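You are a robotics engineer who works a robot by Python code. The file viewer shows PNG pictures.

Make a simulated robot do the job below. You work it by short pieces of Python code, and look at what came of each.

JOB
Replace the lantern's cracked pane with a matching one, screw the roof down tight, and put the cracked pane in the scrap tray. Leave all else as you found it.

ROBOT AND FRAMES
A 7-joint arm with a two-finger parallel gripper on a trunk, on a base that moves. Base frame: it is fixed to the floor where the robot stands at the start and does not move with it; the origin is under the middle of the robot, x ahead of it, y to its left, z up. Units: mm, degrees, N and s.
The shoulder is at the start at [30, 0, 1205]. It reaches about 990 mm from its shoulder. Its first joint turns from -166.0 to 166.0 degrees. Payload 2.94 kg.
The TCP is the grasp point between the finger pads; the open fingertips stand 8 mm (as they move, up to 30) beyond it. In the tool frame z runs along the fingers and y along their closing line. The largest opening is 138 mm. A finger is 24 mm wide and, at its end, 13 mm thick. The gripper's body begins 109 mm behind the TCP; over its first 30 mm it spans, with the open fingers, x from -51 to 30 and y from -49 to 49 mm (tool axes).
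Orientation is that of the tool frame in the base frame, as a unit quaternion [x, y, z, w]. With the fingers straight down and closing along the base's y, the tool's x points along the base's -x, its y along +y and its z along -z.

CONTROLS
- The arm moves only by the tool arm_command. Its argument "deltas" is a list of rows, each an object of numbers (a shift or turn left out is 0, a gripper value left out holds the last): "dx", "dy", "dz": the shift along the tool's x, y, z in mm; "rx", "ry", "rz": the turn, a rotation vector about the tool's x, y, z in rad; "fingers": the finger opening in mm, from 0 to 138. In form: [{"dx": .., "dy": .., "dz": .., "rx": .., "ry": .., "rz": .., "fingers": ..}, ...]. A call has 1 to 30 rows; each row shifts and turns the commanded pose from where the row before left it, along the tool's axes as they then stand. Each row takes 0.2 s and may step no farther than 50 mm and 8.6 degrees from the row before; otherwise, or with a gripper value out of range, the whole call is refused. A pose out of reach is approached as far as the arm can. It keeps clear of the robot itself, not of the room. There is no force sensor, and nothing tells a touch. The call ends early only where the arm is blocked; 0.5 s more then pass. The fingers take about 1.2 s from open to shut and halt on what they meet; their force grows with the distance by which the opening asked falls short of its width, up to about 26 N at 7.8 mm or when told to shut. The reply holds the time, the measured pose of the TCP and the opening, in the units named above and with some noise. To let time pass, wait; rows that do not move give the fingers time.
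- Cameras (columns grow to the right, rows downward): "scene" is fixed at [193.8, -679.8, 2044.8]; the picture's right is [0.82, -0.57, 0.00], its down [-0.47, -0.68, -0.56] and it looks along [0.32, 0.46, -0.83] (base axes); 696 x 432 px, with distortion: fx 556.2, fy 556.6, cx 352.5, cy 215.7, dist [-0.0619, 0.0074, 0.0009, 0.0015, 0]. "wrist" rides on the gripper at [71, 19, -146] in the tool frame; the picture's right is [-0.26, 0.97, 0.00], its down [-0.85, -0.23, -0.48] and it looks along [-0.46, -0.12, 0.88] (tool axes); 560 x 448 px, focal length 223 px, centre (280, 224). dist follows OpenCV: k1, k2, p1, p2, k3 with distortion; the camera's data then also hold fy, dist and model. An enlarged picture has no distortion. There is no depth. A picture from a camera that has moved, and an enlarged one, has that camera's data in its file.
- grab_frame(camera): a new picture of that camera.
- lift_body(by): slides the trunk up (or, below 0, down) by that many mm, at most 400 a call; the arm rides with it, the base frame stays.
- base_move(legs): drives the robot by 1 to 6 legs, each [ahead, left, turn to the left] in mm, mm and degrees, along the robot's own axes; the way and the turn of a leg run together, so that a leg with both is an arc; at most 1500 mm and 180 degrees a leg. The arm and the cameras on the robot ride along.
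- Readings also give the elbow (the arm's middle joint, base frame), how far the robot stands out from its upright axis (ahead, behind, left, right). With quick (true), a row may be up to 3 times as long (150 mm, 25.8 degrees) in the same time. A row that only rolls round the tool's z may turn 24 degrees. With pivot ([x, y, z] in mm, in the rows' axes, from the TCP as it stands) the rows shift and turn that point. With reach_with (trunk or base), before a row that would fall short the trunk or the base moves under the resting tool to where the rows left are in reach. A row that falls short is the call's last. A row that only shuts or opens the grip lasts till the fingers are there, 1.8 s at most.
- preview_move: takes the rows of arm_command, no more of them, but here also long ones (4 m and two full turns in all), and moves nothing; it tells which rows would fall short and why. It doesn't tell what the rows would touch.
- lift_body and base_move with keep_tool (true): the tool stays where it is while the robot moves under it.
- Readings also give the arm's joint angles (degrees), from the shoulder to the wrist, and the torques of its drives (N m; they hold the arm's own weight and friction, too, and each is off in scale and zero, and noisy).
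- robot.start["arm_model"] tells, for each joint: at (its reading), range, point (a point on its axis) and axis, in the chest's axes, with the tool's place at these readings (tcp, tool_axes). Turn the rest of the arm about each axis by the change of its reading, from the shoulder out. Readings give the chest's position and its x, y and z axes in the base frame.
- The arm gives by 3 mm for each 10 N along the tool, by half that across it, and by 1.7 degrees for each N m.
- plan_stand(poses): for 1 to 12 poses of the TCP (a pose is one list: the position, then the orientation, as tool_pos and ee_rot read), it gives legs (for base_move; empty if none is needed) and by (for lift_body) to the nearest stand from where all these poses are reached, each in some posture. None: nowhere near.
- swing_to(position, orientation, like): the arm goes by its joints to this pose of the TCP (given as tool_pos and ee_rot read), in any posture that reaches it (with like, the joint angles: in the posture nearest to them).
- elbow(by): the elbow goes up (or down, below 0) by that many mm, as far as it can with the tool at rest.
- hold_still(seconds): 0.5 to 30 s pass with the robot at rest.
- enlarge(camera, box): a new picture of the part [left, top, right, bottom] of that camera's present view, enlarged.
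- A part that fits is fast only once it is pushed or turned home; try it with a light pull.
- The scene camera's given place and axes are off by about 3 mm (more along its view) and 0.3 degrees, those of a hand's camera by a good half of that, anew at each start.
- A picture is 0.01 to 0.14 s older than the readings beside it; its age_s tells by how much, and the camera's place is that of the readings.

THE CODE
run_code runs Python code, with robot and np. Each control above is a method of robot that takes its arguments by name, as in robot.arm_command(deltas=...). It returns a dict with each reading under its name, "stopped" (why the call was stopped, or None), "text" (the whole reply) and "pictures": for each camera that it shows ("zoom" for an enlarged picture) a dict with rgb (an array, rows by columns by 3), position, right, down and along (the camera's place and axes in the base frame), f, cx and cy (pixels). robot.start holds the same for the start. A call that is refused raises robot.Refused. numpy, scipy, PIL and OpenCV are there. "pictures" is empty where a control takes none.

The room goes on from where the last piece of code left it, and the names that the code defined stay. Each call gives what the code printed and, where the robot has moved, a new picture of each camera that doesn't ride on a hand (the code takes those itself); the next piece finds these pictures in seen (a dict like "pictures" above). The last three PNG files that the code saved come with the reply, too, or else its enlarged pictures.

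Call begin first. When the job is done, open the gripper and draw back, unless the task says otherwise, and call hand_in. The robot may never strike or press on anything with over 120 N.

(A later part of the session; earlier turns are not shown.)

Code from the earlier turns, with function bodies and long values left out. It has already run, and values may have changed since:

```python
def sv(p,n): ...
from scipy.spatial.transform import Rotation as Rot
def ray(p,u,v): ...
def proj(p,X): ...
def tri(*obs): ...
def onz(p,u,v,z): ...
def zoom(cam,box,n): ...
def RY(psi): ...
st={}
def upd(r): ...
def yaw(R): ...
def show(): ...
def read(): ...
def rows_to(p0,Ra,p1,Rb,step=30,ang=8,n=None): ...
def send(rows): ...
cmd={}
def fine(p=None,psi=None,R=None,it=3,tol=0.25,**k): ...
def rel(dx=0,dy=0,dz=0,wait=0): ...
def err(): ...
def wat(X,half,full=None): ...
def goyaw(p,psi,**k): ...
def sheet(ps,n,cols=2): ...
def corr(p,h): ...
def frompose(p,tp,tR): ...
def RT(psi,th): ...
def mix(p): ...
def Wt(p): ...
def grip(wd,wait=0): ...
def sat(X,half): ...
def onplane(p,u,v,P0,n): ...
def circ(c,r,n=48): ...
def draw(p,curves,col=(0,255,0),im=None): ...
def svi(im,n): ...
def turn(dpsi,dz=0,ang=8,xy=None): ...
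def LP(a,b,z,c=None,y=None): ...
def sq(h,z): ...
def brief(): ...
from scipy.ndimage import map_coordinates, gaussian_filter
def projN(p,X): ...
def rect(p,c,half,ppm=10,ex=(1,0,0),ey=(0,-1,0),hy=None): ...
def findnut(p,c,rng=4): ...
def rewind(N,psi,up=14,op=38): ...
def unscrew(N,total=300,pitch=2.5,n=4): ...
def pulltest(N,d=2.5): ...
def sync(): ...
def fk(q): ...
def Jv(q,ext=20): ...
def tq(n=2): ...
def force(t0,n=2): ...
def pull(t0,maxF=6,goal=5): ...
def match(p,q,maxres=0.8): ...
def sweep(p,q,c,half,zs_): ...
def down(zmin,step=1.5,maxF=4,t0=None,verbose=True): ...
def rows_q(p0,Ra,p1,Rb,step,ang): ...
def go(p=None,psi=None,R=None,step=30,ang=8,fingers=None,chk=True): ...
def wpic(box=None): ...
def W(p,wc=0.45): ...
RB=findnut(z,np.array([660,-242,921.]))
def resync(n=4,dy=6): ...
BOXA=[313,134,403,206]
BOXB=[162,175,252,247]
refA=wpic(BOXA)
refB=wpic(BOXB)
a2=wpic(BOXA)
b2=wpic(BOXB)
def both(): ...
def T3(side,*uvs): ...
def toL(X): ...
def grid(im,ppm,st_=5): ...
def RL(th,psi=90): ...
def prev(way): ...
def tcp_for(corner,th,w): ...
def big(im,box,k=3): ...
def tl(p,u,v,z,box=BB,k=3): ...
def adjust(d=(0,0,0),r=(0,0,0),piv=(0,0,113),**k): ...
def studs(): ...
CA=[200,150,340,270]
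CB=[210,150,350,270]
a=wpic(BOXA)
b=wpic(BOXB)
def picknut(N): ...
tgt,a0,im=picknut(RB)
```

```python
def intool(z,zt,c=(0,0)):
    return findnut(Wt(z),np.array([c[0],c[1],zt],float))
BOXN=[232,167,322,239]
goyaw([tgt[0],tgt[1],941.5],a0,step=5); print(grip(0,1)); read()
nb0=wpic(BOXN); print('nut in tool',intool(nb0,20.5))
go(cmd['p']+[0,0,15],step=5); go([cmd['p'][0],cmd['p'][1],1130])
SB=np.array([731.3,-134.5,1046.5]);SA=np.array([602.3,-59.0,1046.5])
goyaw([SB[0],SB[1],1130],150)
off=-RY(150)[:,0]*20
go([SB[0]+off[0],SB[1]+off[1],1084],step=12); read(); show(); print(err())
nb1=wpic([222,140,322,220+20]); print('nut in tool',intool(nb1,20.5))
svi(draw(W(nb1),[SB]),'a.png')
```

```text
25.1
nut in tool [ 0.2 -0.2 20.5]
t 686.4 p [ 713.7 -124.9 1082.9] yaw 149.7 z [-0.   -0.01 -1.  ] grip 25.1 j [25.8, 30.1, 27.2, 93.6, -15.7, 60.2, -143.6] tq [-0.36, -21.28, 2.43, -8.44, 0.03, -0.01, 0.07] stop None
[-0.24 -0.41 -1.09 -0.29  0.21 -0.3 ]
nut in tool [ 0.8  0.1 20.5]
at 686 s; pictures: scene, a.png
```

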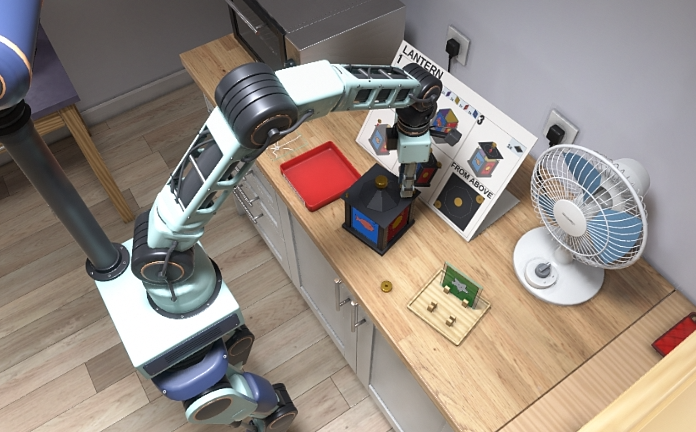

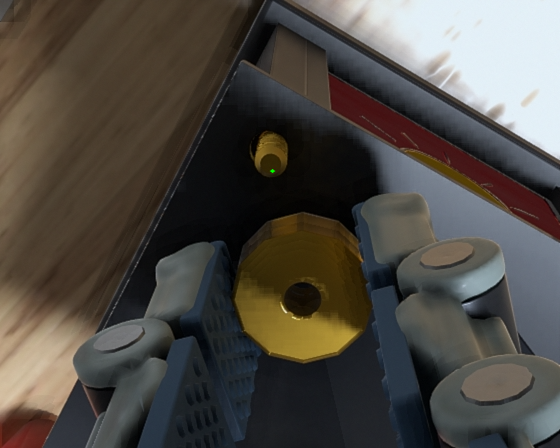

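```python
def tz(p,u,v,z):
    o,d=ray(Wt(p),u,v); return (o+d*(z-o[2])/d[2]).round(2)
stud=tz(nb1,271,164,37.5); nut=tz(nb1,302,299,20.5); corner=tz(nb1,239,65,47.8); print(stud,nut,corner)
rel_=stud[:2]-corner[:2]
d=np.r_[stud[:2]-[0.4,0],0]
go(cmd['p']+cmd['R']@d+[0,0,-2],step=6); read(); print(st['p'],err())
nb2=wpic([222,140,322,240]); 
T=Wt(nb2); svi(draw(T,[np.r_[np.array([0.4,0])-rel_,45.8],[0.4,0,20.5],[0.4,0,35.5]]),'a.png')
```

```text
[21.12 -0.51 37.5 ] [ 0.5  -0.16 20.5 ] [38.02 -2.13 47.8 ]
[ 732.7 -133.3 1080.9] [ 0.58  1.1  -1.1  -0.29  0.21 -0.3 ]
at 688 s; pictures: scene, a.png
```

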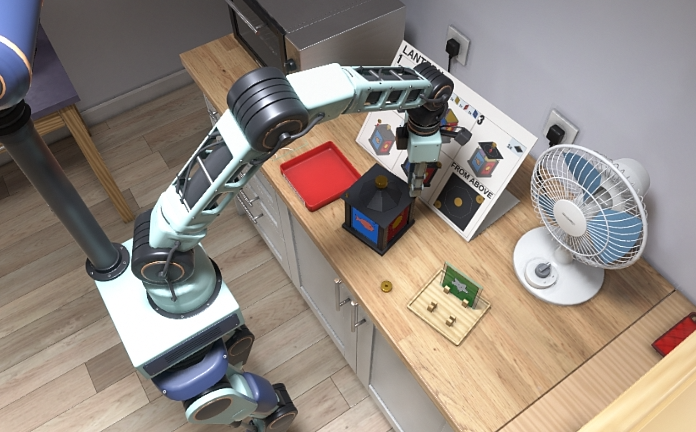

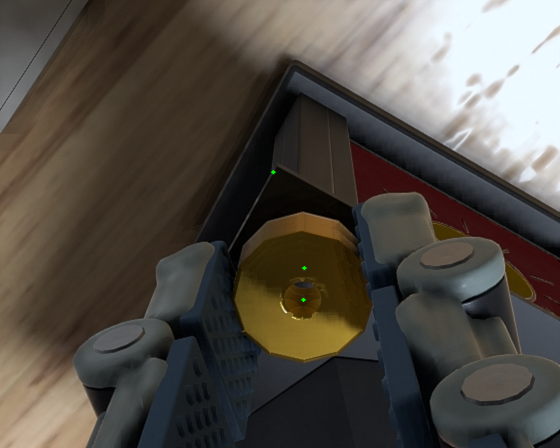

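```python
go(cmd['p']+cmd['R']@np.array([0.3,0.2,0]))
TB150=tq(3)
print(down(1068,step=1.2,maxF=3,t0=TB150))
nb3=wpic(BOXN); sv(nb3,'a.png')
```

```text
cmd 1080.8 [ 732.4 -134.2 1080.1] F [-0.  -0.1  0.4]
  cmd 1079.6 [ 731.5 -134.9 1079. ] F [-0.  -0.   0.3]
  cmd 1078.4 [ 731.6 -134.9 1076.1] F [-0.2 -0.4  0.3]
  cmd 1077.2 [ 731.6 -134.9 1076. ] F [ 0.1 -0.2 -0.1]
  cmd 1076.0 [ 732.1 -135.6 1075.1] F [-0.1 -0.1  0.5]
  cmd 1074.8 [ 732.4 -134.9 1073.3] F [-0.1 -0.1  0.3]
  cmd 1073.6 [ 732.6 -133.6 1071.5] F [-0.2 -0.1  0.6]
  cmd 1072.4 [ 733.  -134.5 1070.6] F [ 2.2 -1.4 -0.2]
  cmd 1071.2 [ 733.  -134.4 1070.6] F [ 0.1 -0.4 -3.2]
True
at 699 s; pictures: scene, a.png
```

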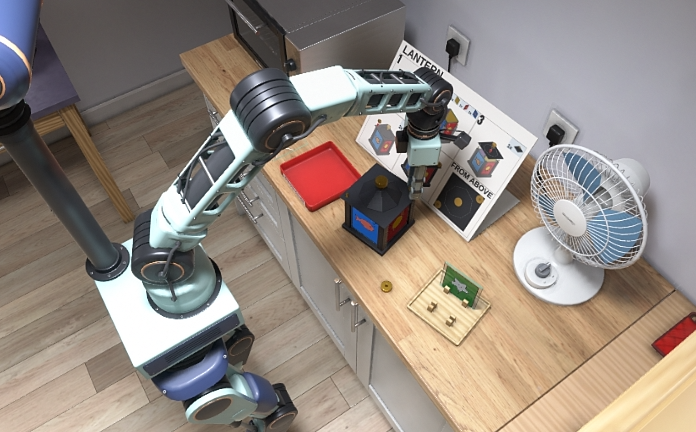

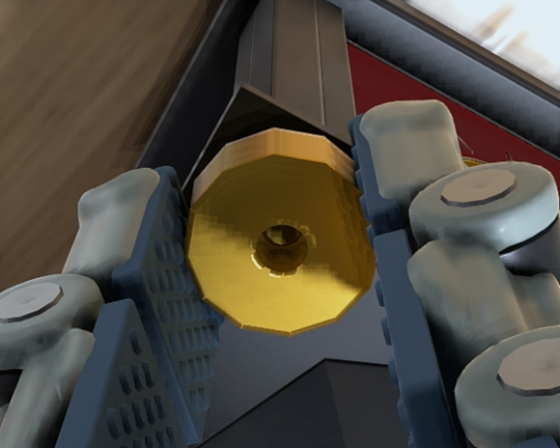

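```python
for i in range(4):
    turn(-75,-0.21,ang=8); brief()
sB=300
t1=tq(3)
z0=st['p'][2]; c0=cmd['p'].copy()
for k in range(3):
    go(cmd['p']+[0,0,1.3]); print(st['p'],force(t1))
go(c0+[0,0,0.7]); sv(wpic(BOXN),'a.png')
```

```text
psi 75 cmdz 1071.0 [ 732.1 -133.4 1070.9] g 24.3 j7 -76.9 tq [0.74, -20.96, -0.65, -6.95, -0.1, 0.58, 0.13]
psi 0 cmdz 1070.8 [ 733.6 -134.5 1069.1] g 24.3 j7 -9.3 tq [1.2, -21.72, -1.6, -6.15, -0.1, 0.81, 0.14]
psi -75 cmdz 1070.6 [ 734.1 -134.9 1069.9] g 24.2 j7 58.7 tq [-1.27, -21.48, -2.22, -5.99, 0.23, 0.79, 0.09]
psi -150 cmdz 1070.4 [ 732.2 -136.  1069.5] g 24.2 j7 125.0 tq [-2.43, -20.56, -3.38, -6.41, 0.42, 0.59, 0.12]
[ 732.2 -135.9 1069.5] [-0.1  0.2  2.2]
[ 732.2 -135.9 1069.5] [-0.7  0.4  7.5]
[ 732.2 -135.9 1069.5] [-0.7  0.4  7.3]
at 713 s; pictures: scene, a.png
```

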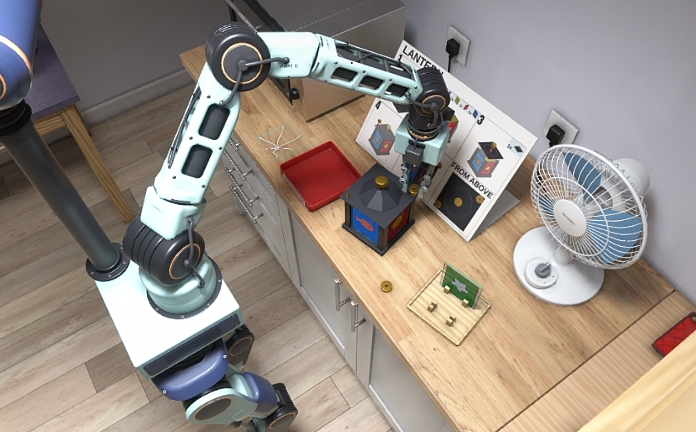

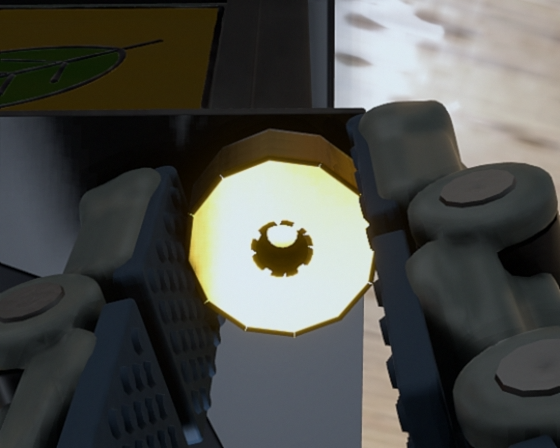

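```python
def screw(N,total=300,stepdeg=30,lim=0.25,pitch=1.0):
    go([N[0],N[1],N[2]+20.5],step=8); read(); b=tq(3)[6]; grip(0,1)
    done=0; T=[]
    while done<total:
        turn(-stepdeg,-pitch*stepdeg/360,ang=6); done+=stepdeg
        t=st['r']['joint torques'][6]-b; T.append((round(t,2),st['r']['grip_width']))
        if t>lim:
            t=tq(2)[6]-b
            if t>lim: print(T); brief(); return done,True
    print(T); brief(); return done,False
NB1=np.array([732.4,-134.7,1050.0])
for k in range(2):
    c,z=rewind(NB1,150); NB1=np.r_[(c[:2]+NB1[:2])/2,NB1[2]]
    d,tight=screw(NB1); sB+=d; NB1[2]-=d/360; print('total',sB,tight)
    if tight: break
sheet([z,draw(W(wat(NB1,60)),[sq(65,1035.7)])],'a.png')
```

```text
nut [ 732.1 -135.3 1050. ] [ 732.9 -135.1 1050. ]
[(np.float64(0.01), 25.8), (np.float64(-0.02), 25.8), (np.float64(0.02), 25.8), (np.float64(-0.08), 25.8), (np.float64(0.04), 25.8), (np.float64(0.08), 25.8), (np.float64(0.05), 25.8), (np.float64(0.02), 25.8), (np.float64(0.07), 25.8), (np.float64(0.04), 25.8)]
psi -150 cmdz 1069.5 [ 732.  -135.  1068.1] g 25.8 j7 124.3 tq [-2.5, -24.97, -4.71, -9.32, 0.47, 0.78, 0.11]
total 600 False
nut [ 732.95 -135.25 1049.17] [ 732.45 -134.15 1049.17]
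[(np.float64(0.08), 26.2), (np.float64(0.08), 26.2), (np.float64(0.09), 26.2), (np.float64(0.07), 26.2), (np.float64(0.06), 25.5), (np.float64(0.04), 25.5), (np.float64(0.07), 25.5), (np.float64(0.05), 25.5), (np.float64(0.1), 25.5), (np.float64(0.05), 25.5)]
psi -150 cmdz 1068.7 [ 732.2 -134.9 1069.1] g 25.5 j7 123.6 tq [-0.95, -21.47, -5.09, -6.01, 0.02, 0.63, 0.11]
total 900 False
at 773 s; pictures: scene, a.png
```

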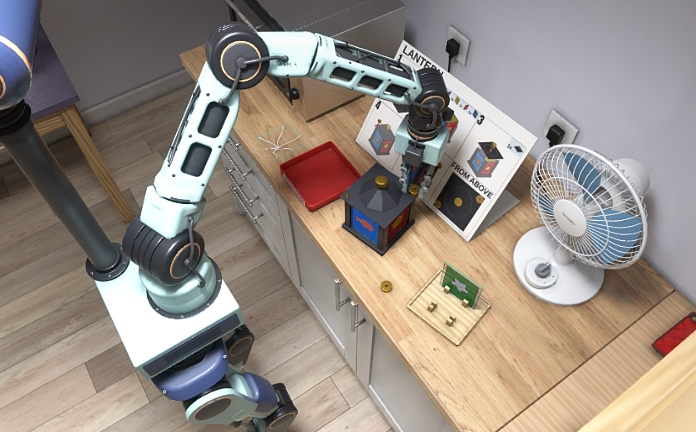

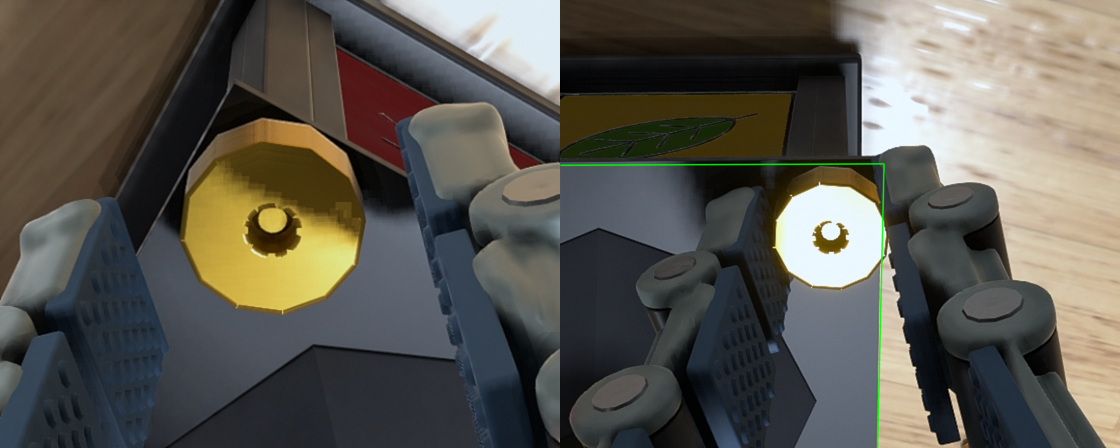

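```python
def flats(z,c):
    im=rect(z,c,20).astype(float); g=gaussian_filter(im,(1,1,0)); t=np.radians(np.arange(0,360,1.)); rr=np.arange(110,140,.5)
    pr=np.stack([map_coordinates(g[...,k],[200-np.outer(np.sin(t),rr),200+np.outer(np.cos(t),rr)],order=1) for k in range(3)],-1)
    e=np.abs(np.diff(pr,axis=1)).sum(2); sc=[]
    for a0 in range(30):
        ph=np.radians((np.arange(360)-a0+15)%30-15)
        sc.append(max(map_coordinates(e,[np.arange(360),(r0/np.cos(ph)-110)*2],order=1).sum() for r0 in np.arange(114,131,.5)))
    a0=(int(np.argmax(sc))+15)%30-15
    vs=np.array([c+[13*np.cos(np.radians(a0+15+30*k)),13*np.sin(np.radians(a0+15+30*k)),0] for k in range(13)])
    return a0,draw(z,[vs])
def screw(N,total=300,stepdeg=30,lim=0.25,pitch=1.0):
    go([N[0],N[1],N[2]+20.5],step=8); read(); b=tq(4)[6]; grip(0,1); st['b7']=b
    done=0; T=[]
    while done<total:
        turn(-stepdeg,-pitch*stepdeg/360,ang=5); done+=stepdeg
        t=st['r']['joint torques'][6]-b; T.append('%.2f/%.1f'%(t,st['r']['grip_width']))
        if t>lim:
            t=tq(2)[6]-b
            if t>lim: print(*T); brief(); return done,True
    print(*T); brief(); return done,False
def regrip(N):
    c,z=rewind(N,150); N=np.r_[(c[:2]+N[:2])/2,N[2]]
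    a0,im=flats(z,findnut(z,N)); print('flats',a0)
    goyaw(None,150+a0 if a0<10 else 120+a0)
    return N,im
NB1,im=regrip(NB1)
d,tight=screw(NB1,300,15,0.22); sB+=d; NB1[2]-=d/360; print('total',sB,tight)
sheet([im,draw(W(wat(NB1,60)),[sq(65,1035.7)])],'a.png')
```

```text
nut [ 732.38 -134.72 1048.33] [ 731.88 -134.12 1048.33]
flats 9
0.02/24.9 0.01/24.9 0.02/24.9 -0.09/24.9 0.07/24.3 -0.01/24.3 -0.03/24.3 0.06/24.3 0.07/24.3 0.08/24.3 0.07/24.3 0.05/24.3 0.05/24.3 0.01/24.3 0.02/24.3 0.01/24.3 0.07/24.3 0.07/24.3 0.05/24.3 -0.01/24.3
psi -141 cmdz 1068.8 [ 732.  -135.2 1067. ] g 24.3 j7 113.6 tq [-3.0, -23.46, -4.27, -8.46, 0.64, 0.66, 0.06]
total 1200 False
at 807 s; pictures: scene, a.png
```

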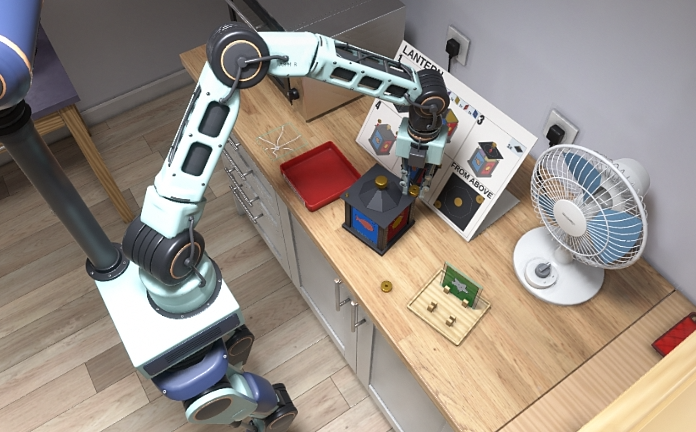

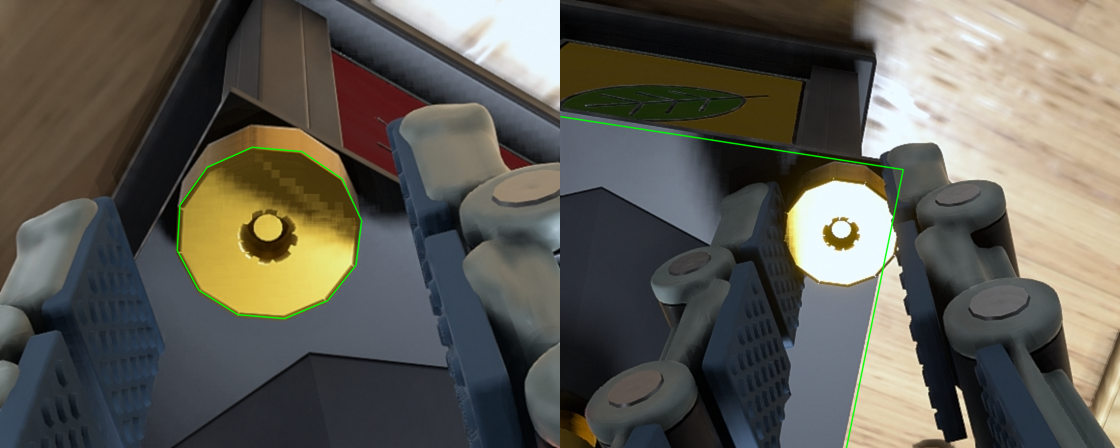

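```python
NB1[2]=1047.6
NB1,im=regrip(NB1)
d,tight=screw(NB1,300,10,0.2,pitch=0.5); sB+=d; print('total',sB,tight)
sheet([im,draw(W(wat(NB1,60)),[sq(65,1035.7)])],'a.png')
```

```text
nut [ 732.45 -136.03 1047.6 ] [ 732.95 -136.12 1047.6 ]
flats -15
-0.04/24.4 -0.02/24.4 -0.00/24.4 -0.07/24.4 -0.00/24.4 0.03/24.4 0.01/24.4 -0.08/24.4 -0.02/24.4 0.02/24.4 -0.01/24.4 0.06/24.4 0.05/24.4 0.12/24.4 0.06/24.4 0.01/24.4 0.01/24.4 -0.03/24.4 0.10/24.4 0.07/23.9 0.09/23.9 0.10/23.9 0.08/23.9 0.09/23.9 0.05/23.9 0.11/23.9 0.11/23.9 0.14/23.9 0.11/23.9 0.11/23.9
psi -165 cmdz 1068.1 [ 733.5 -135.8 1065.5] g 23.9 j7 134.1 tq [-2.31, -27.61, -6.68, -10.75, 0.62, -0.24, 0.2]
total 1500 False
at 849 s; pictures: scene, a.png
```

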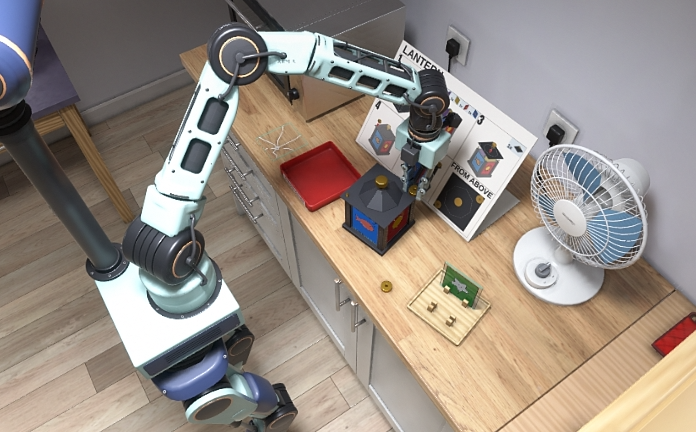

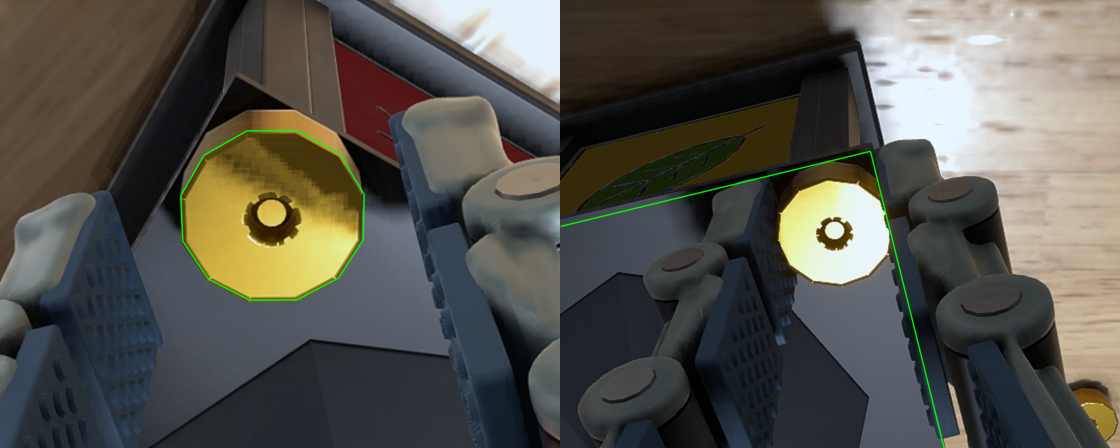

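```python
go(cmd['p']-[0,0,1.5])
NB1[2]=1047.0
NB1,im=regrip(NB1)
d,tight=screw(NB1,150,5,0.3,pitch=1.0); sB+=d; print('total',sB,tight)
sheet([im,draw(W(wat(NB1,60)),[sq(65,1035.7)])],'a.png')
```

```text
nut [ 733.53 -134.75 1047.  ] [ 733.63 -134.75 1047.  ]
flats -9
0.23/25.2 0.25/25.2 0.22/25.2 0.23/25.2 0.26/25.2 0.27/25.2 0.28/25.2 0.26/25.2 0.26/25.2 0.30/25.2 0.28/25.2 0.35/25.2 0.32/25.2 0.38/25.2 0.44/25.2 0.38/25.9 0.33/26.0 0.25/26.0 0.16/26.0 0.10/25.5 0.04/25.2 -0.02/24.5 0.41/23.8 0.44/23.8 0.41/24.3 0.43/24.3 0.47/24.3
psi 6 cmdz 1067.5 [ 733.4 -134.8 1067.1] g 24.3 j7 -19.7 tq [-1.48, -23.52, -1.5, -7.02, 0.42, 0.6, 0.4]
total 1635 True
at 890 s; pictures: scene, a.png
```

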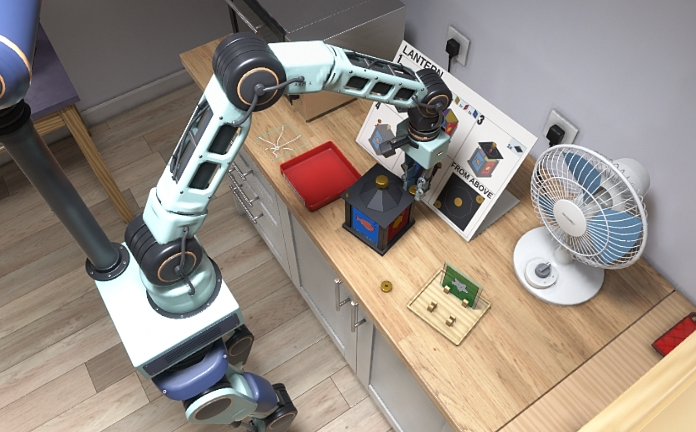

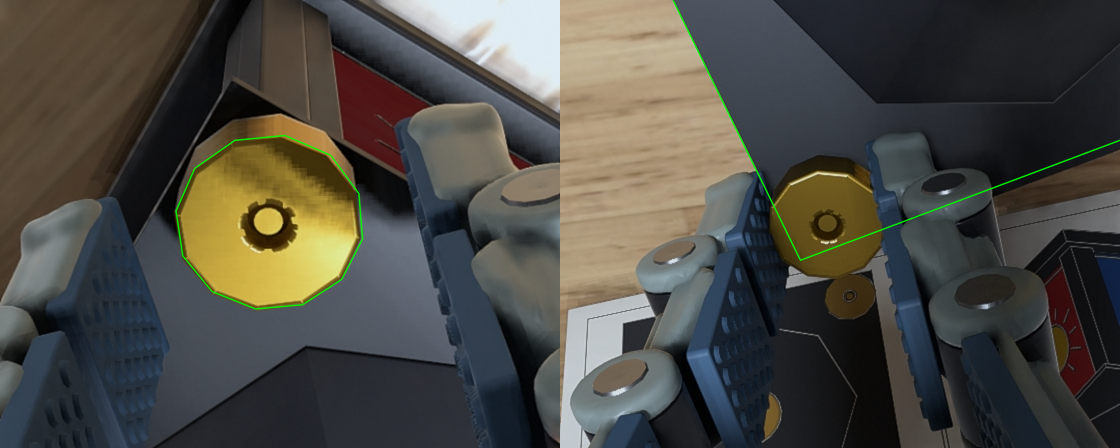

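```python
def nutangle(N):
    z=W(wat(N,36)); c=findnut(z,N); return flats(z,c)
b=st['b7']; ims=[]
a0,im=nutangle(NB1); print('flats',a0); ims.append(im)
for k in range(6):
    turn(-5,0,ang=5); t=st['r']['joint torques'][6]-b; t2=tq(2)[6]-b
    a0,im=nutangle(NB1); print(cmd['psi'],'%.2f %.2f'%(t,t2),st['r']['grip_width'],'flats',a0)
    if k in (1,3,5): ims.append(im)
sheet(ims,'a.png')
```

```text
flats -14
1 0.41 0.26 24.3 flats 12
-4 0.47 0.29 24.3 flats 7
-9 0.48 0.30 24.3 flats 2
-14 0.50 0.31 24.3 flats -3
-19 0.52 0.31 24.3 flats -8
-24 0.59 0.36 24.3 flats -13
at 898 s; pictures: scene, a.png
```

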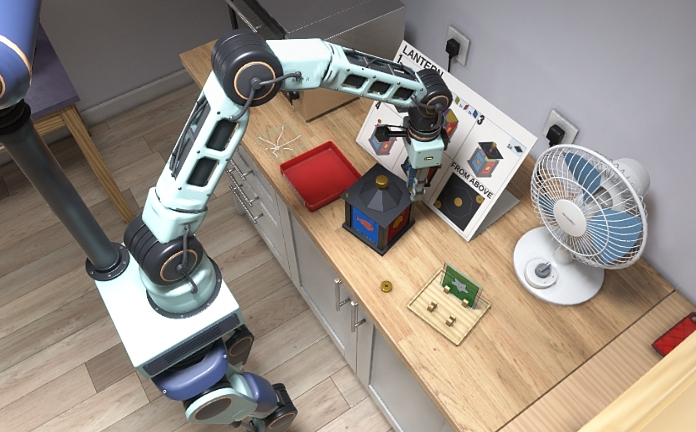

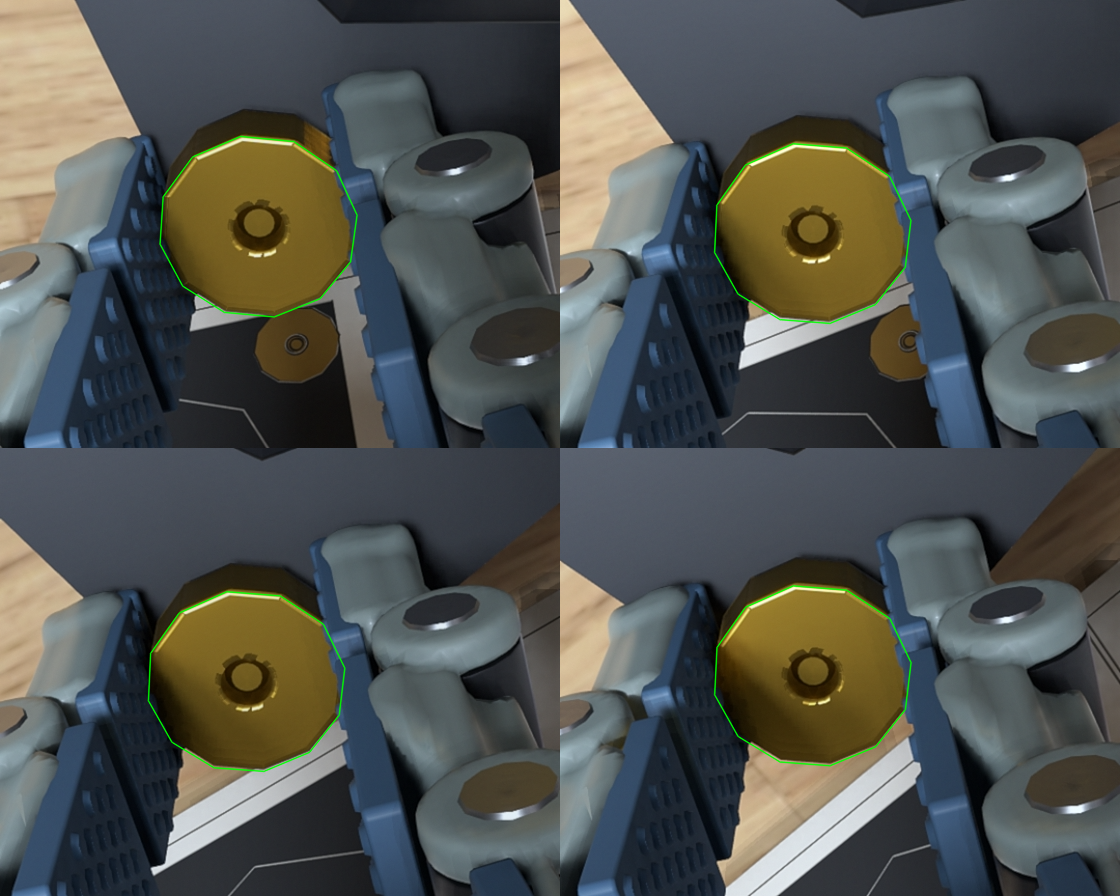

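```python
grip(38,1); go(cmd['p']+[0,0,50],step=12)
goyaw([680,-97,1140],0); read()
z=W(wat([668,-97,1035],90)); ov=draw(z,[sq(65,1035.7),SA])
tgt,a0,im=picknut(np.array([582.5,-245.5,921.]))
sheet([ov,im],'a.png')
```

```text
nut [ 581.6 -244.3  921. ] flat normal -6
at 906 s; pictures: scene, a.png
```

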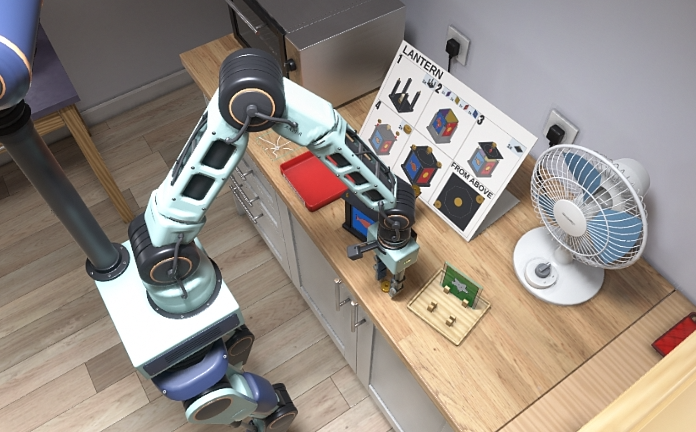

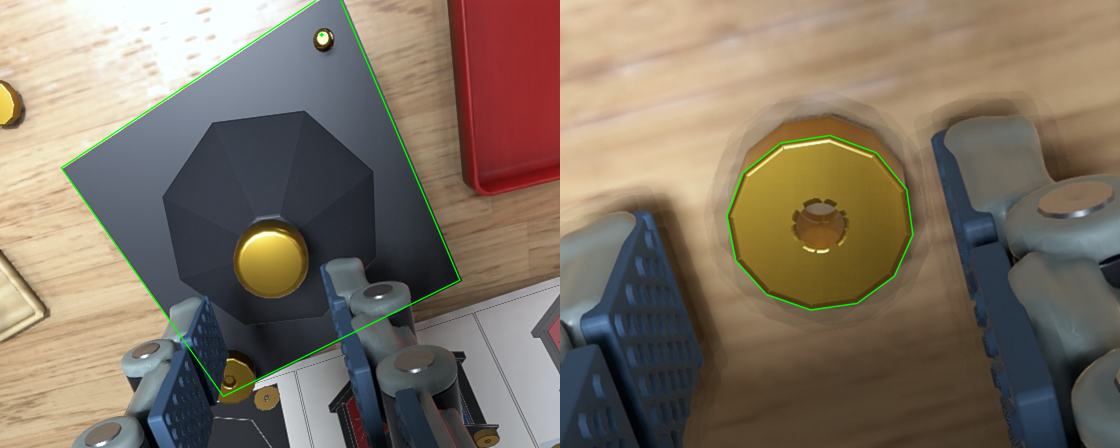

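```python
goyaw([tgt[0],tgt[1],941.5],a0,step=5); print(grip(0,1)); read()
nb0=wpic(BOXN); print('nut in tool',intool(nb0,20.5))
go(cmd['p']+[0,0,15],step=5); go([cmd['p'][0],cmd['p'][1],1130])
SA=np.array([602.9,-58.7,1046.0])
goyaw([SA[0],SA[1],1130],150)
off=-RY(150)[:,0]*20
go([SA[0]+off[0],SA[1]+off[1],1084],step=12); read(); show(); print(err())
nb1=wpic([222,140,322,240]); print('nut in tool',intool(nb1,20.5))
svi(draw(W(nb1),[SA]),'a.png')
```

```text
25.2
nut in tool [-1.   0.2 20.5]
t 917.4 p [ 584.1  -50.4 1084.3] yaw 150.9 z [-0. -0. -1.] grip 25.2 j [-1.6, 9.4, 1.6, 120.5, -0.6, 50.1, -147.4] tq [-0.1, -14.5, -0.41, -7.93, 0.06, -0.01, 0.08] stop None
[-1.5  -1.64  0.34 -0.18  0.18  0.9 ]
nut in tool [-0.7  0.1 20.5]
at 917 s; pictures: scene, a.png
```

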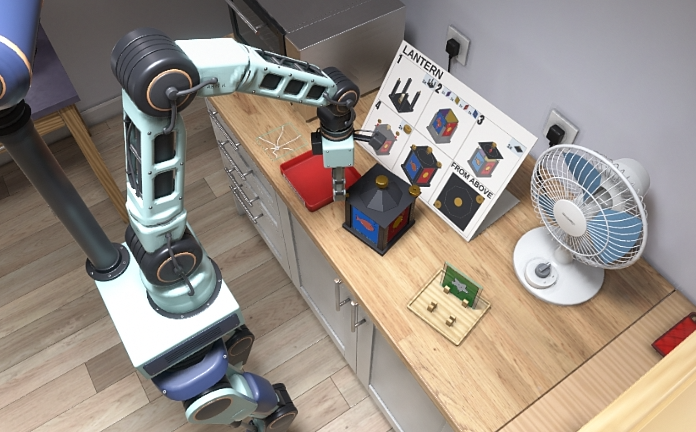

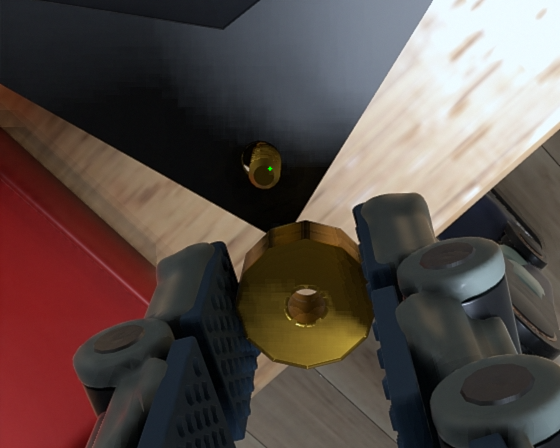

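```python
stud=tz(nb1,264,176,38); nut=tz(nb1,306.5,305,20.5); corner=tz(nb1,223,28,48.3); print(stud,nut,corner)
rel_=stud[:2]-corner[:2]; NT=np.array([-0.8,0.1])
d=np.r_[stud[:2]-NT,0]
go(cmd['p']+cmd['R']@d+[0,0,-2],step=6); read(); print(st['p'],err())
nb2=wpic([222,140,322,240]); 
T=Wt(nb2); cpred=np.r_[NT-rel_,46.3]; print(proj(T,cpred)); svi(draw(T,[cpred,[NT[0],NT[1],20.5]]),'a.png')
```

```text
[19.14 -2.49 38.  ] [-0.86  0.3  20.5 ] [45.06 -3.03 48.3 ]
[ 603.   -57.6 1081.5] [-1.14 -1.15 -0.46 -0.07  0.15  0.9 ]
[267.18 130.91]
at 919 s; pictures: scene, a.png
```

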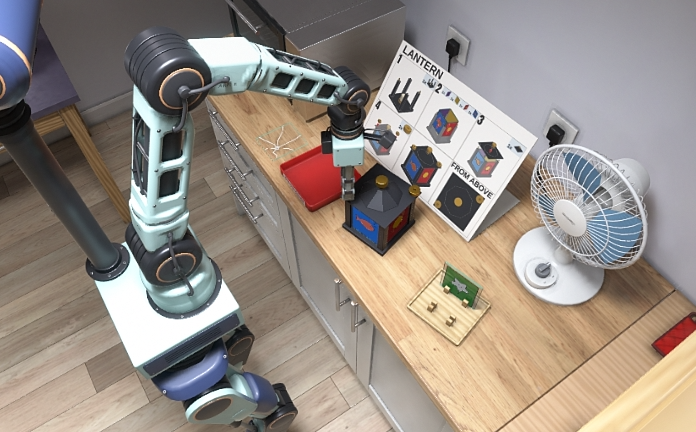

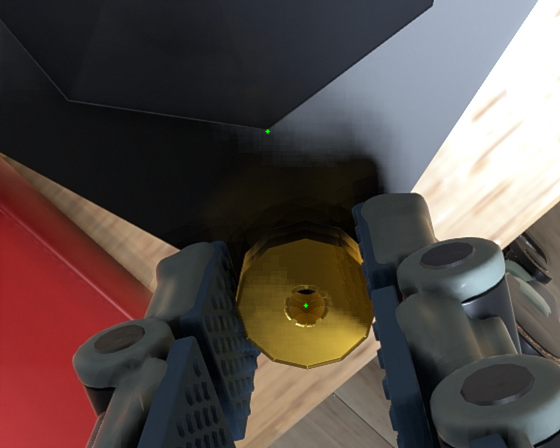

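```python
cmd['p']=cmd['p']+[-1.1,-1.1,-0.3]; cmd['R']=Rot.from_euler('z',0.8,degrees=True).as_matrix()@cmd['R']; cmd['psi']=yaw(cmd['R'])
print(down(1068,step=1.2,maxF=3))
sv(wpic(BOXN),'b.png')
sA=0
if cmd['p'][2]<1074.5:
    ax=cmd['p']+cmd['R']@np.r_[NT,0]
    for i in range(6):
        ps=cmd['psi']-50; xy=(ax-RY(ps)@np.r_[NT,0])[:2]
        turn(-50,-0.14,ang=8,xy=xy); brief()
    sA=300
    t1=tq(3); c0=cmd['p'].copy()
    for k in range(3):
        go(cmd['p']+[0,0,1.2]); F=force(t1); print(st['p'],F)
        if F[2]>6: break
    go(c0+[0,0,0.7])
sv(wpic(BOXN),'a.png')
```

```text
cmd 1080.5 [ 602.6  -58.7 1080.7] F [-0.   0.1  0.1]
  cmd 1079.3 [ 603.4  -58.2 1079.7] F [-0.1  0.   0.4]
  cmd 1078.1 [ 605.3  -60.2 1079.5] F [-0.2  0.1  0.5]
  cmd 1076.9 [ 602.8  -59.3 1076.6] F [-0.3  0.2  0.6]
  cmd 1075.7 [ 604.4  -59.8 1076. ] F [-0.3  0.1  0.5]
  cmd 1074.5 [ 602.1  -58.  1074.7] F [-0.3  0.3  0.3]
  cmd 1073.3 [ 603.4  -60.1 1074.1] F [-0.1  0.  -0.2]
  cmd 1072.1 [ 603.1  -59.6 1071.1] F [0.1 0.4 0.9]
  cmd 1070.9 [ 603.1  -59.6 1071.1] F [ 0.2  0.2 -3.4]
True
psi 101 cmdz 1070.8 [ 602.7  -59.6 1070.9] g 24.5 j7 -101.1 tq [-1.12, -13.56, -0.44, -5.78, 0.28, 0.76, 0.12]
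psi 51 cmdz 1070.7 [ 602.6  -59.6 1070.7] g 24.5 j7 -52.6 tq [-1.77, -13.35, -0.28, -5.38, 0.39, 0.75, 0.14]
psi 1 cmdz 1070.6 [ 603.   -58.1 1071.5] g 24.5 j7 -5.2 tq [-1.64, -12.86, -0.66, -4.48, 0.28, 0.6, 0.08]
psi -49 cmdz 1070.5 [ 603.   -57.9 1071.3] g 23.9 j7 42.0 tq [-0.88, -12.68, -0.22, -4.94, 0.49, 1.43, 0.07]
psi -99 cmdz 1070.4 [ 603.2  -57.7 1071.2] g 23.9 j7 89.2 tq [-1.14, -12.18, -0.41, -6.25, 0.63, 0.74, 0.1]
psi -149 cmdz 1070.3 [ 603.5  -57.9 1071. ] g 23.9 j7 133.4 tq [-2.33, -11.72, -1.79, -6.09, 0.56, 0.52, 0.09]
[ 603.5  -57.8 1071. ] [-0.2 -0.3  2.6]
[ 603.5  -57.8 1071. ] [-0.6 -0.   5.8]
[ 604.1  -58.2 1071.1] [-1.3  0.  12.1]
at 944 s; pictures: scene, b.png, a.png
```

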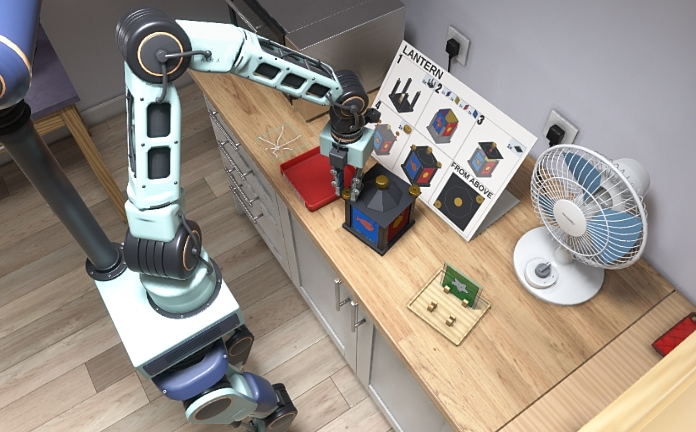

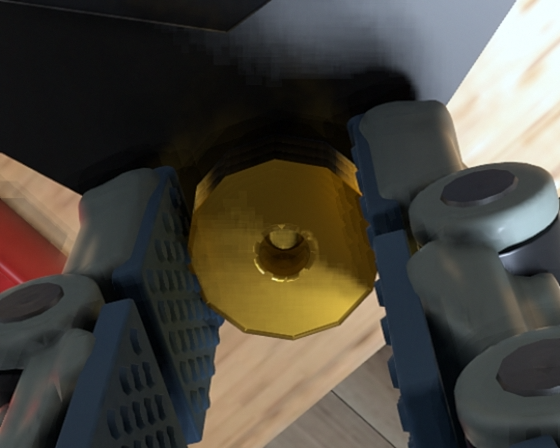

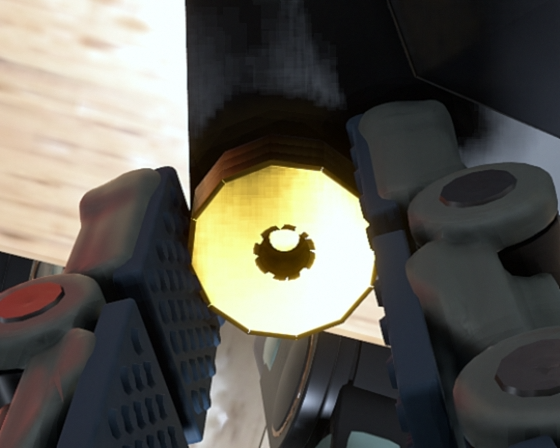

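```python
def regrip(N):
    c,z=rewind(N,145); N=np.r_[(c[:2]+N[:2])/2,N[2]]
    a0,im=flats(z,findnut(z,N)); print('flats',a0)
    goyaw(None,150+a0 if a0<=5 else 120+a0)
    return N,im
NA1=np.array([603.0,-58.7,1050.3])
for k in range(3):
    NA1,im=regrip(NA1)
    d,tight=screw(NA1,290,29,0.2); sA+=d; NA1[2]-=d/360; print('total',sA,tight)
    if tight: break
sheet([im,draw(W(wat(NA1,60)),[sq(65,1035.7)])],'a.png')
```

```text
nut [ 602.2  -59.2 1050.3] [ 602.3  -58.5 1050.3]
flats 8
0.05/24.0 0.00/24.0 0.08/24.0 0.02/24.0 0.02/24.0 0.00/24.0 0.00/24.0 0.05/24.0 0.00/24.0 -0.09/24.0
psi -162 cmdz 1069.8 [ 601.9  -58.6 1069.8] g 24.0 j7 140.4 tq [1.03, -12.79, -4.78, -8.17, 0.09, -0.84, -0.02]
total 590 False
nut [ 602.52  -59.08 1049.49] [ 602.23  -58.38 1049.49]
flats -6
-0.01/25.0 -0.01/25.0 0.05/25.0 0.02/25.0 0.02/25.0 0.01/24.8 0.01/24.8 0.00/24.2 0.04/24.2 0.04/24.2
psi -146 cmdz 1069.0 [ 602.2  -60.3 1068.3] g 24.2 j7 122.9 tq [-0.06, -12.04, -4.95, -7.94, 0.07, -0.05, 0.12]
total 880 False
nut [ 602.5   -58.75 1048.69] [ 602.8   -59.25 1048.69]
flats -2
0.03/26.0 0.06/26.0 0.06/26.0 0.03/26.0 -0.02/26.0 0.03/26.0 0.06/26.0 0.06/26.0 0.05/26.0 -0.01/26.0
psi -142 cmdz 1068.2 [ 602.7  -60.3 1069.5] g 26.0 j7 114.9 tq [0.46, -10.66, -5.7, -5.21, -0.32, 0.07, 0.06]
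total 1170 False
at 1035 s; pictures: scene, a.png
```

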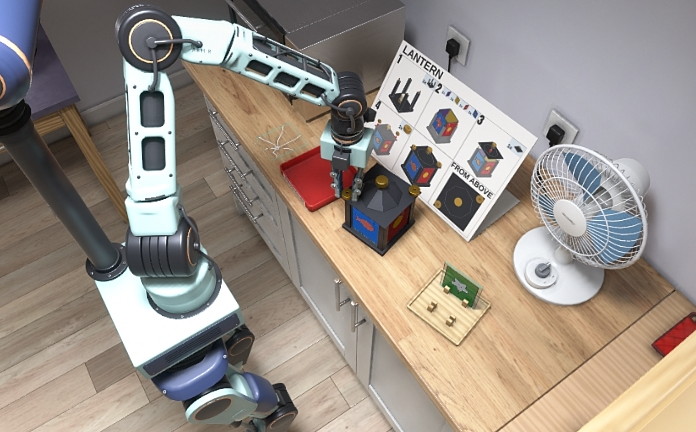

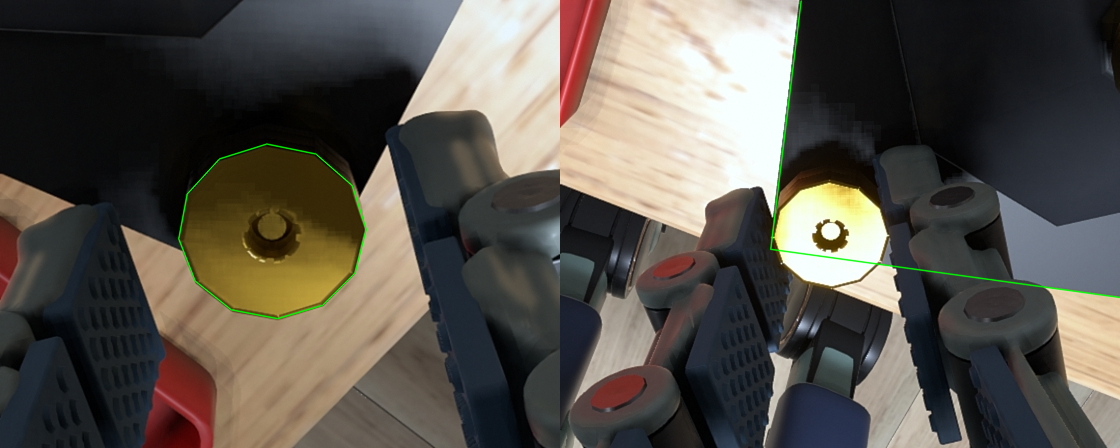

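```python
def tighten(N,total=280,stepdeg=10,lim=0.47):
    go([N[0],N[1],N[2]+20.5],step=8); read(); b=tq(4)[6]; grip(0,1); st['b7']=b
    done=0; T=[]; last=0
    while done<total:
        s_=stepdeg if last<0.25 else 5
        turn(-s_,-s_/360,ang=5); done+=s_
        t=st['r']['joint torques'][6]-b; T.append('%.2f/%.1f'%(t,st['r']['grip_width']))
        if t>lim and last>lim-0.05: print(*T); brief(); return done,True
        last=t
    print(*T); brief(); return done,False
NA1[2]=1047.6
NA1,im=regrip(NA1)
d,tight=tighten(NA1); sA+=d; print('total',sA,tight)
sheet([im,draw(W(wat(NA1,60)),[sq(65,1035.7)])],'a.png')
```

```text
nut [ 601.38  -58.98 1047.6 ] [ 601.58  -58.58 1047.6 ]
flats 9
-0.02/26.0 0.06/26.0 -0.02/26.0 0.03/26.0 0.02/26.0 0.02/26.0 0.06/26.0 -0.01/26.0 0.04/26.0 0.04/26.0 -0.01/26.0 0.02/26.0 0.01/26.0 0.03/26.0 0.01/26.0 0.01/26.0 0.03/26.0 0.01/26.0 0.06/26.0 -0.01/26.0 0.02/26.0 0.03/26.0 0.05/26.0 0.03/26.0 0.08/26.0 0.11/26.0 0.15/26.0 0.17/26.0
psi -151 cmdz 1068.1 [ 602.3  -59.1 1066.8] g 26.0 j7 118.0 tq [0.02, -14.01, -7.87, -8.9, 0.24, -0.15, 0.25]
total 1450 False
at 1073 s; pictures: scene, a.png
```

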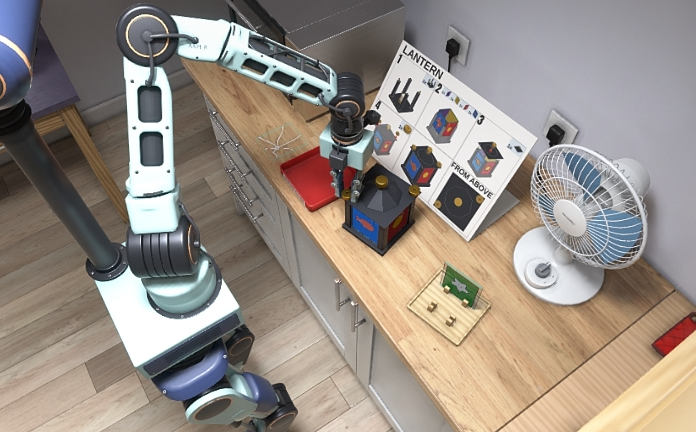

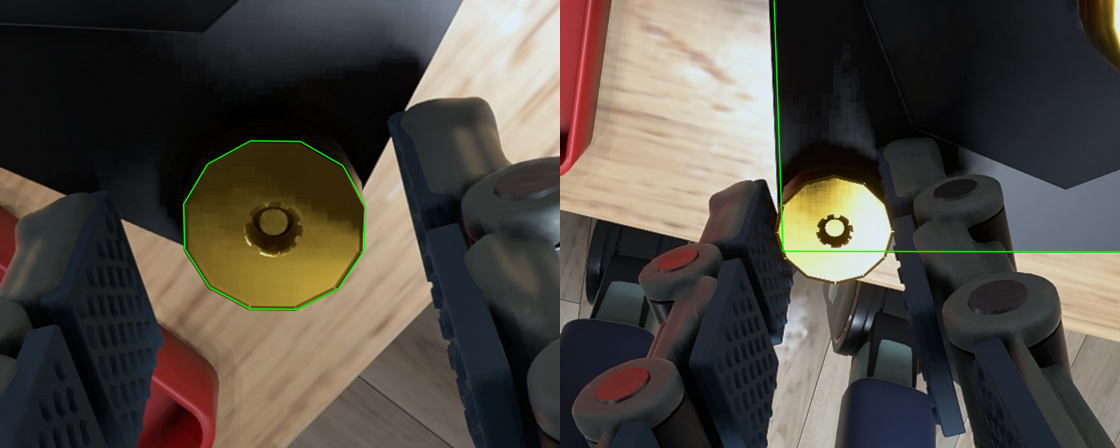

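```python
NA1[2]=1047.0
NA1,im=regrip(NA1)
d,tight=tighten(NA1,200,5,0.5); sA+=d; print('total',sA,tight)
sheet([im,draw(W(wat(NA1,60)),[sq(65,1035.7)])],'a.png')
```

```text
nut [ 601.73  -58.73 1047.  ] [ 601.93  -59.33 1047.  ]
flats 0
-0.09/24.3 0.21/24.3 0.22/24.3 0.17/24.0 0.26/24.0 0.22/24.0 0.30/24.0 0.29/24.0 0.23/24.0 0.25/24.0 0.28/24.0 0.29/24.0 0.26/24.0 0.29/24.0 0.31/24.0 0.35/24.0 0.34/24.0 0.36/24.0 0.39/24.0 0.39/24.0 0.42/24.0 0.39/24.4 0.41/24.4 0.41/24.4 0.43/24.4 0.49/24.4 0.49/24.4 0.50/24.4 0.50/24.4 0.58/24.4
psi 0 cmdz 1067.5 [ 602.1  -59.8 1067.3] g 24.4 j7 -14.8 tq [0.1, -13.1, -3.56, -7.53, 0.37, 0.15, 0.65]
total 1600 True
at 1106 s; pictures: scene, a.png
```

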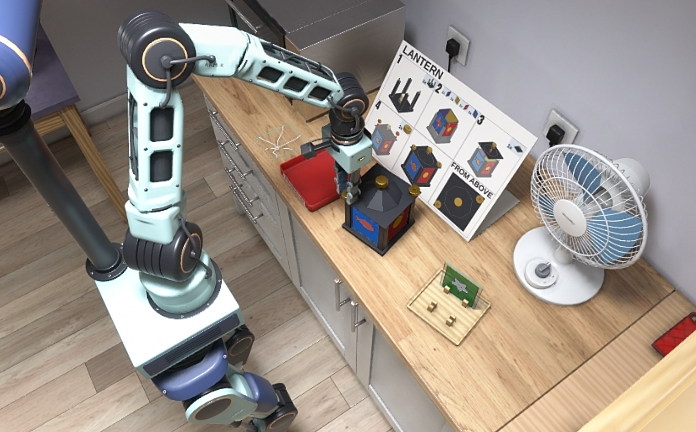

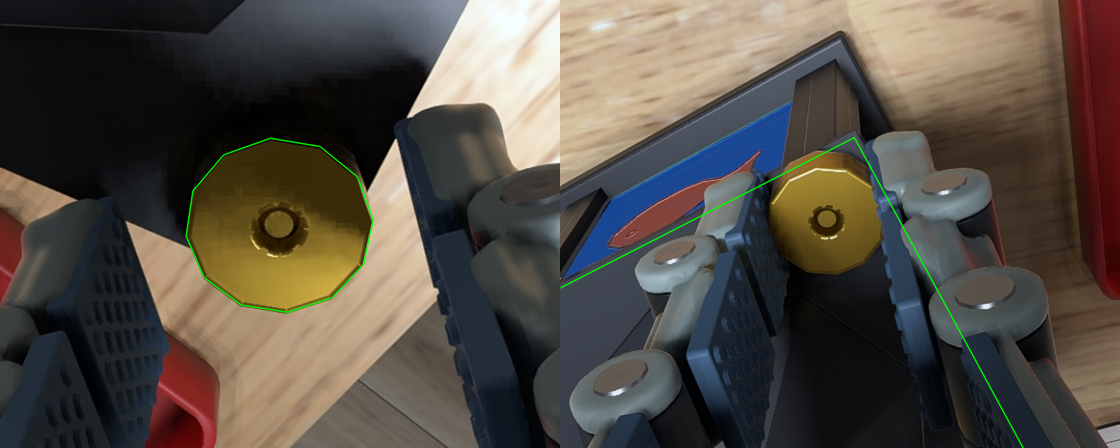

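```python
grip(38,1); go(cmd['p']+[0,0,65],step=12)
goyaw([733,-135,1130],0); go([733,-135,1084],step=12); read()
NB1[2]=1047.0
z=W(wat(NB1,36)); c=findnut(z,NB1); a0,im=flats(z,c); print(c,a0)
goyaw(None,-24)
d,tight=tighten(c,10,3.4,0.45)
grip(38,1); go(cmd['p']+[0,0,65],step=12); read()
z2=W(wat([668,-97,1035],95))
sheet([im,draw(z2,[sq(65,1035.7)])],'a.png')
```

```text
[ 733.15 -135.45 1047.  ] -13
0.48/24.7 0.37/25.4 0.39/25.6
psi -37 cmdz 1067.5 [ 732.8 -135.1 1067.2] g 25.6 j7 6.0 tq [0.74, -21.74, -6.18, -8.07, 0.4, -0.08, 0.46]
at 1121 s; pictures: scene, a.png
```

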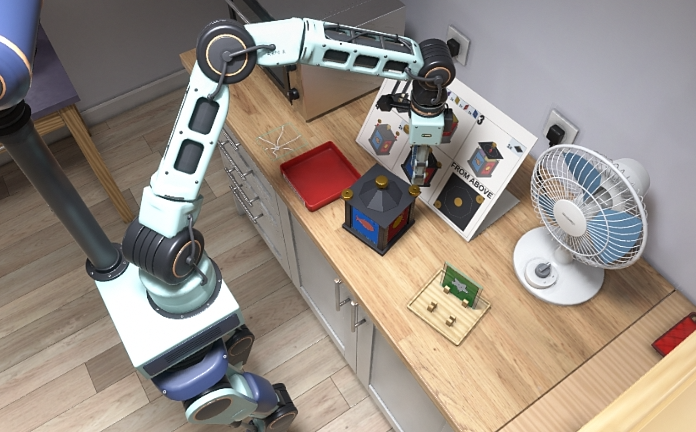

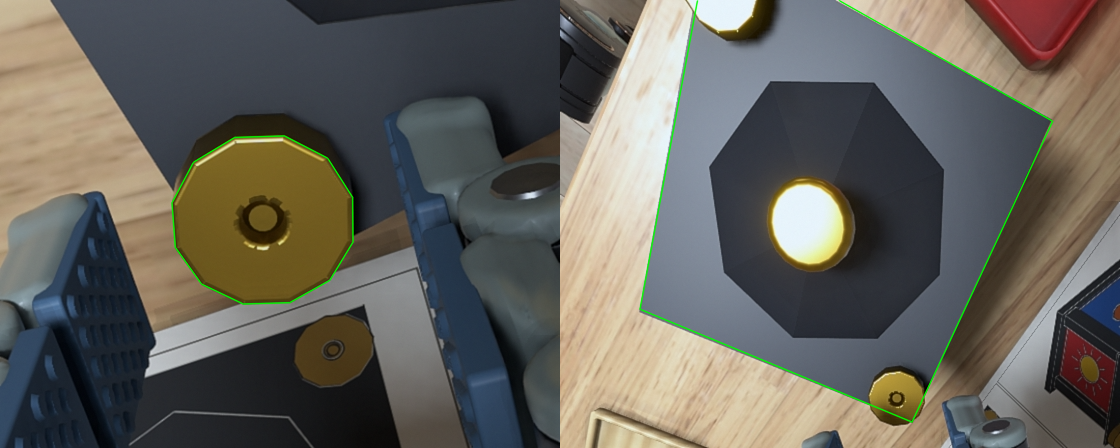

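```python
goyaw([640,100,1140],0); go([660,105,1050]); read()
tr1=W(wat([632,103,915],100))
go([600,200,1080]); go([600,275,1020]); 
grip(110,1); read(); show()
f=wpic(); p1=W(wat([603,275,911],95,f)); f110=f
sheet([tr1,p1,f],'a.png')
svi(rect(p1,[603,275,913],70,5,(0,-1,0),(-1,0,0)),'b.png'); svi(rect(tr1,[632,103,935],95,4,(0,-1,0),(-1,0,0)),'c.png')
```

```text
t 1128.6 p [ 595.9  275.3 1017.8] yaw 0.9 z [-0.   -0.01 -1.  ] grip 110.4 j [-67.2, 39.6, -36.3, 94.4, 27.1, 55.5, 20.5] tq [0.02, -22.57, -4.88, -7.55, 0.05, 0.01, 0.06] stop None
at 1129 s; pictures: scene, a.png, b.png, c.png
```

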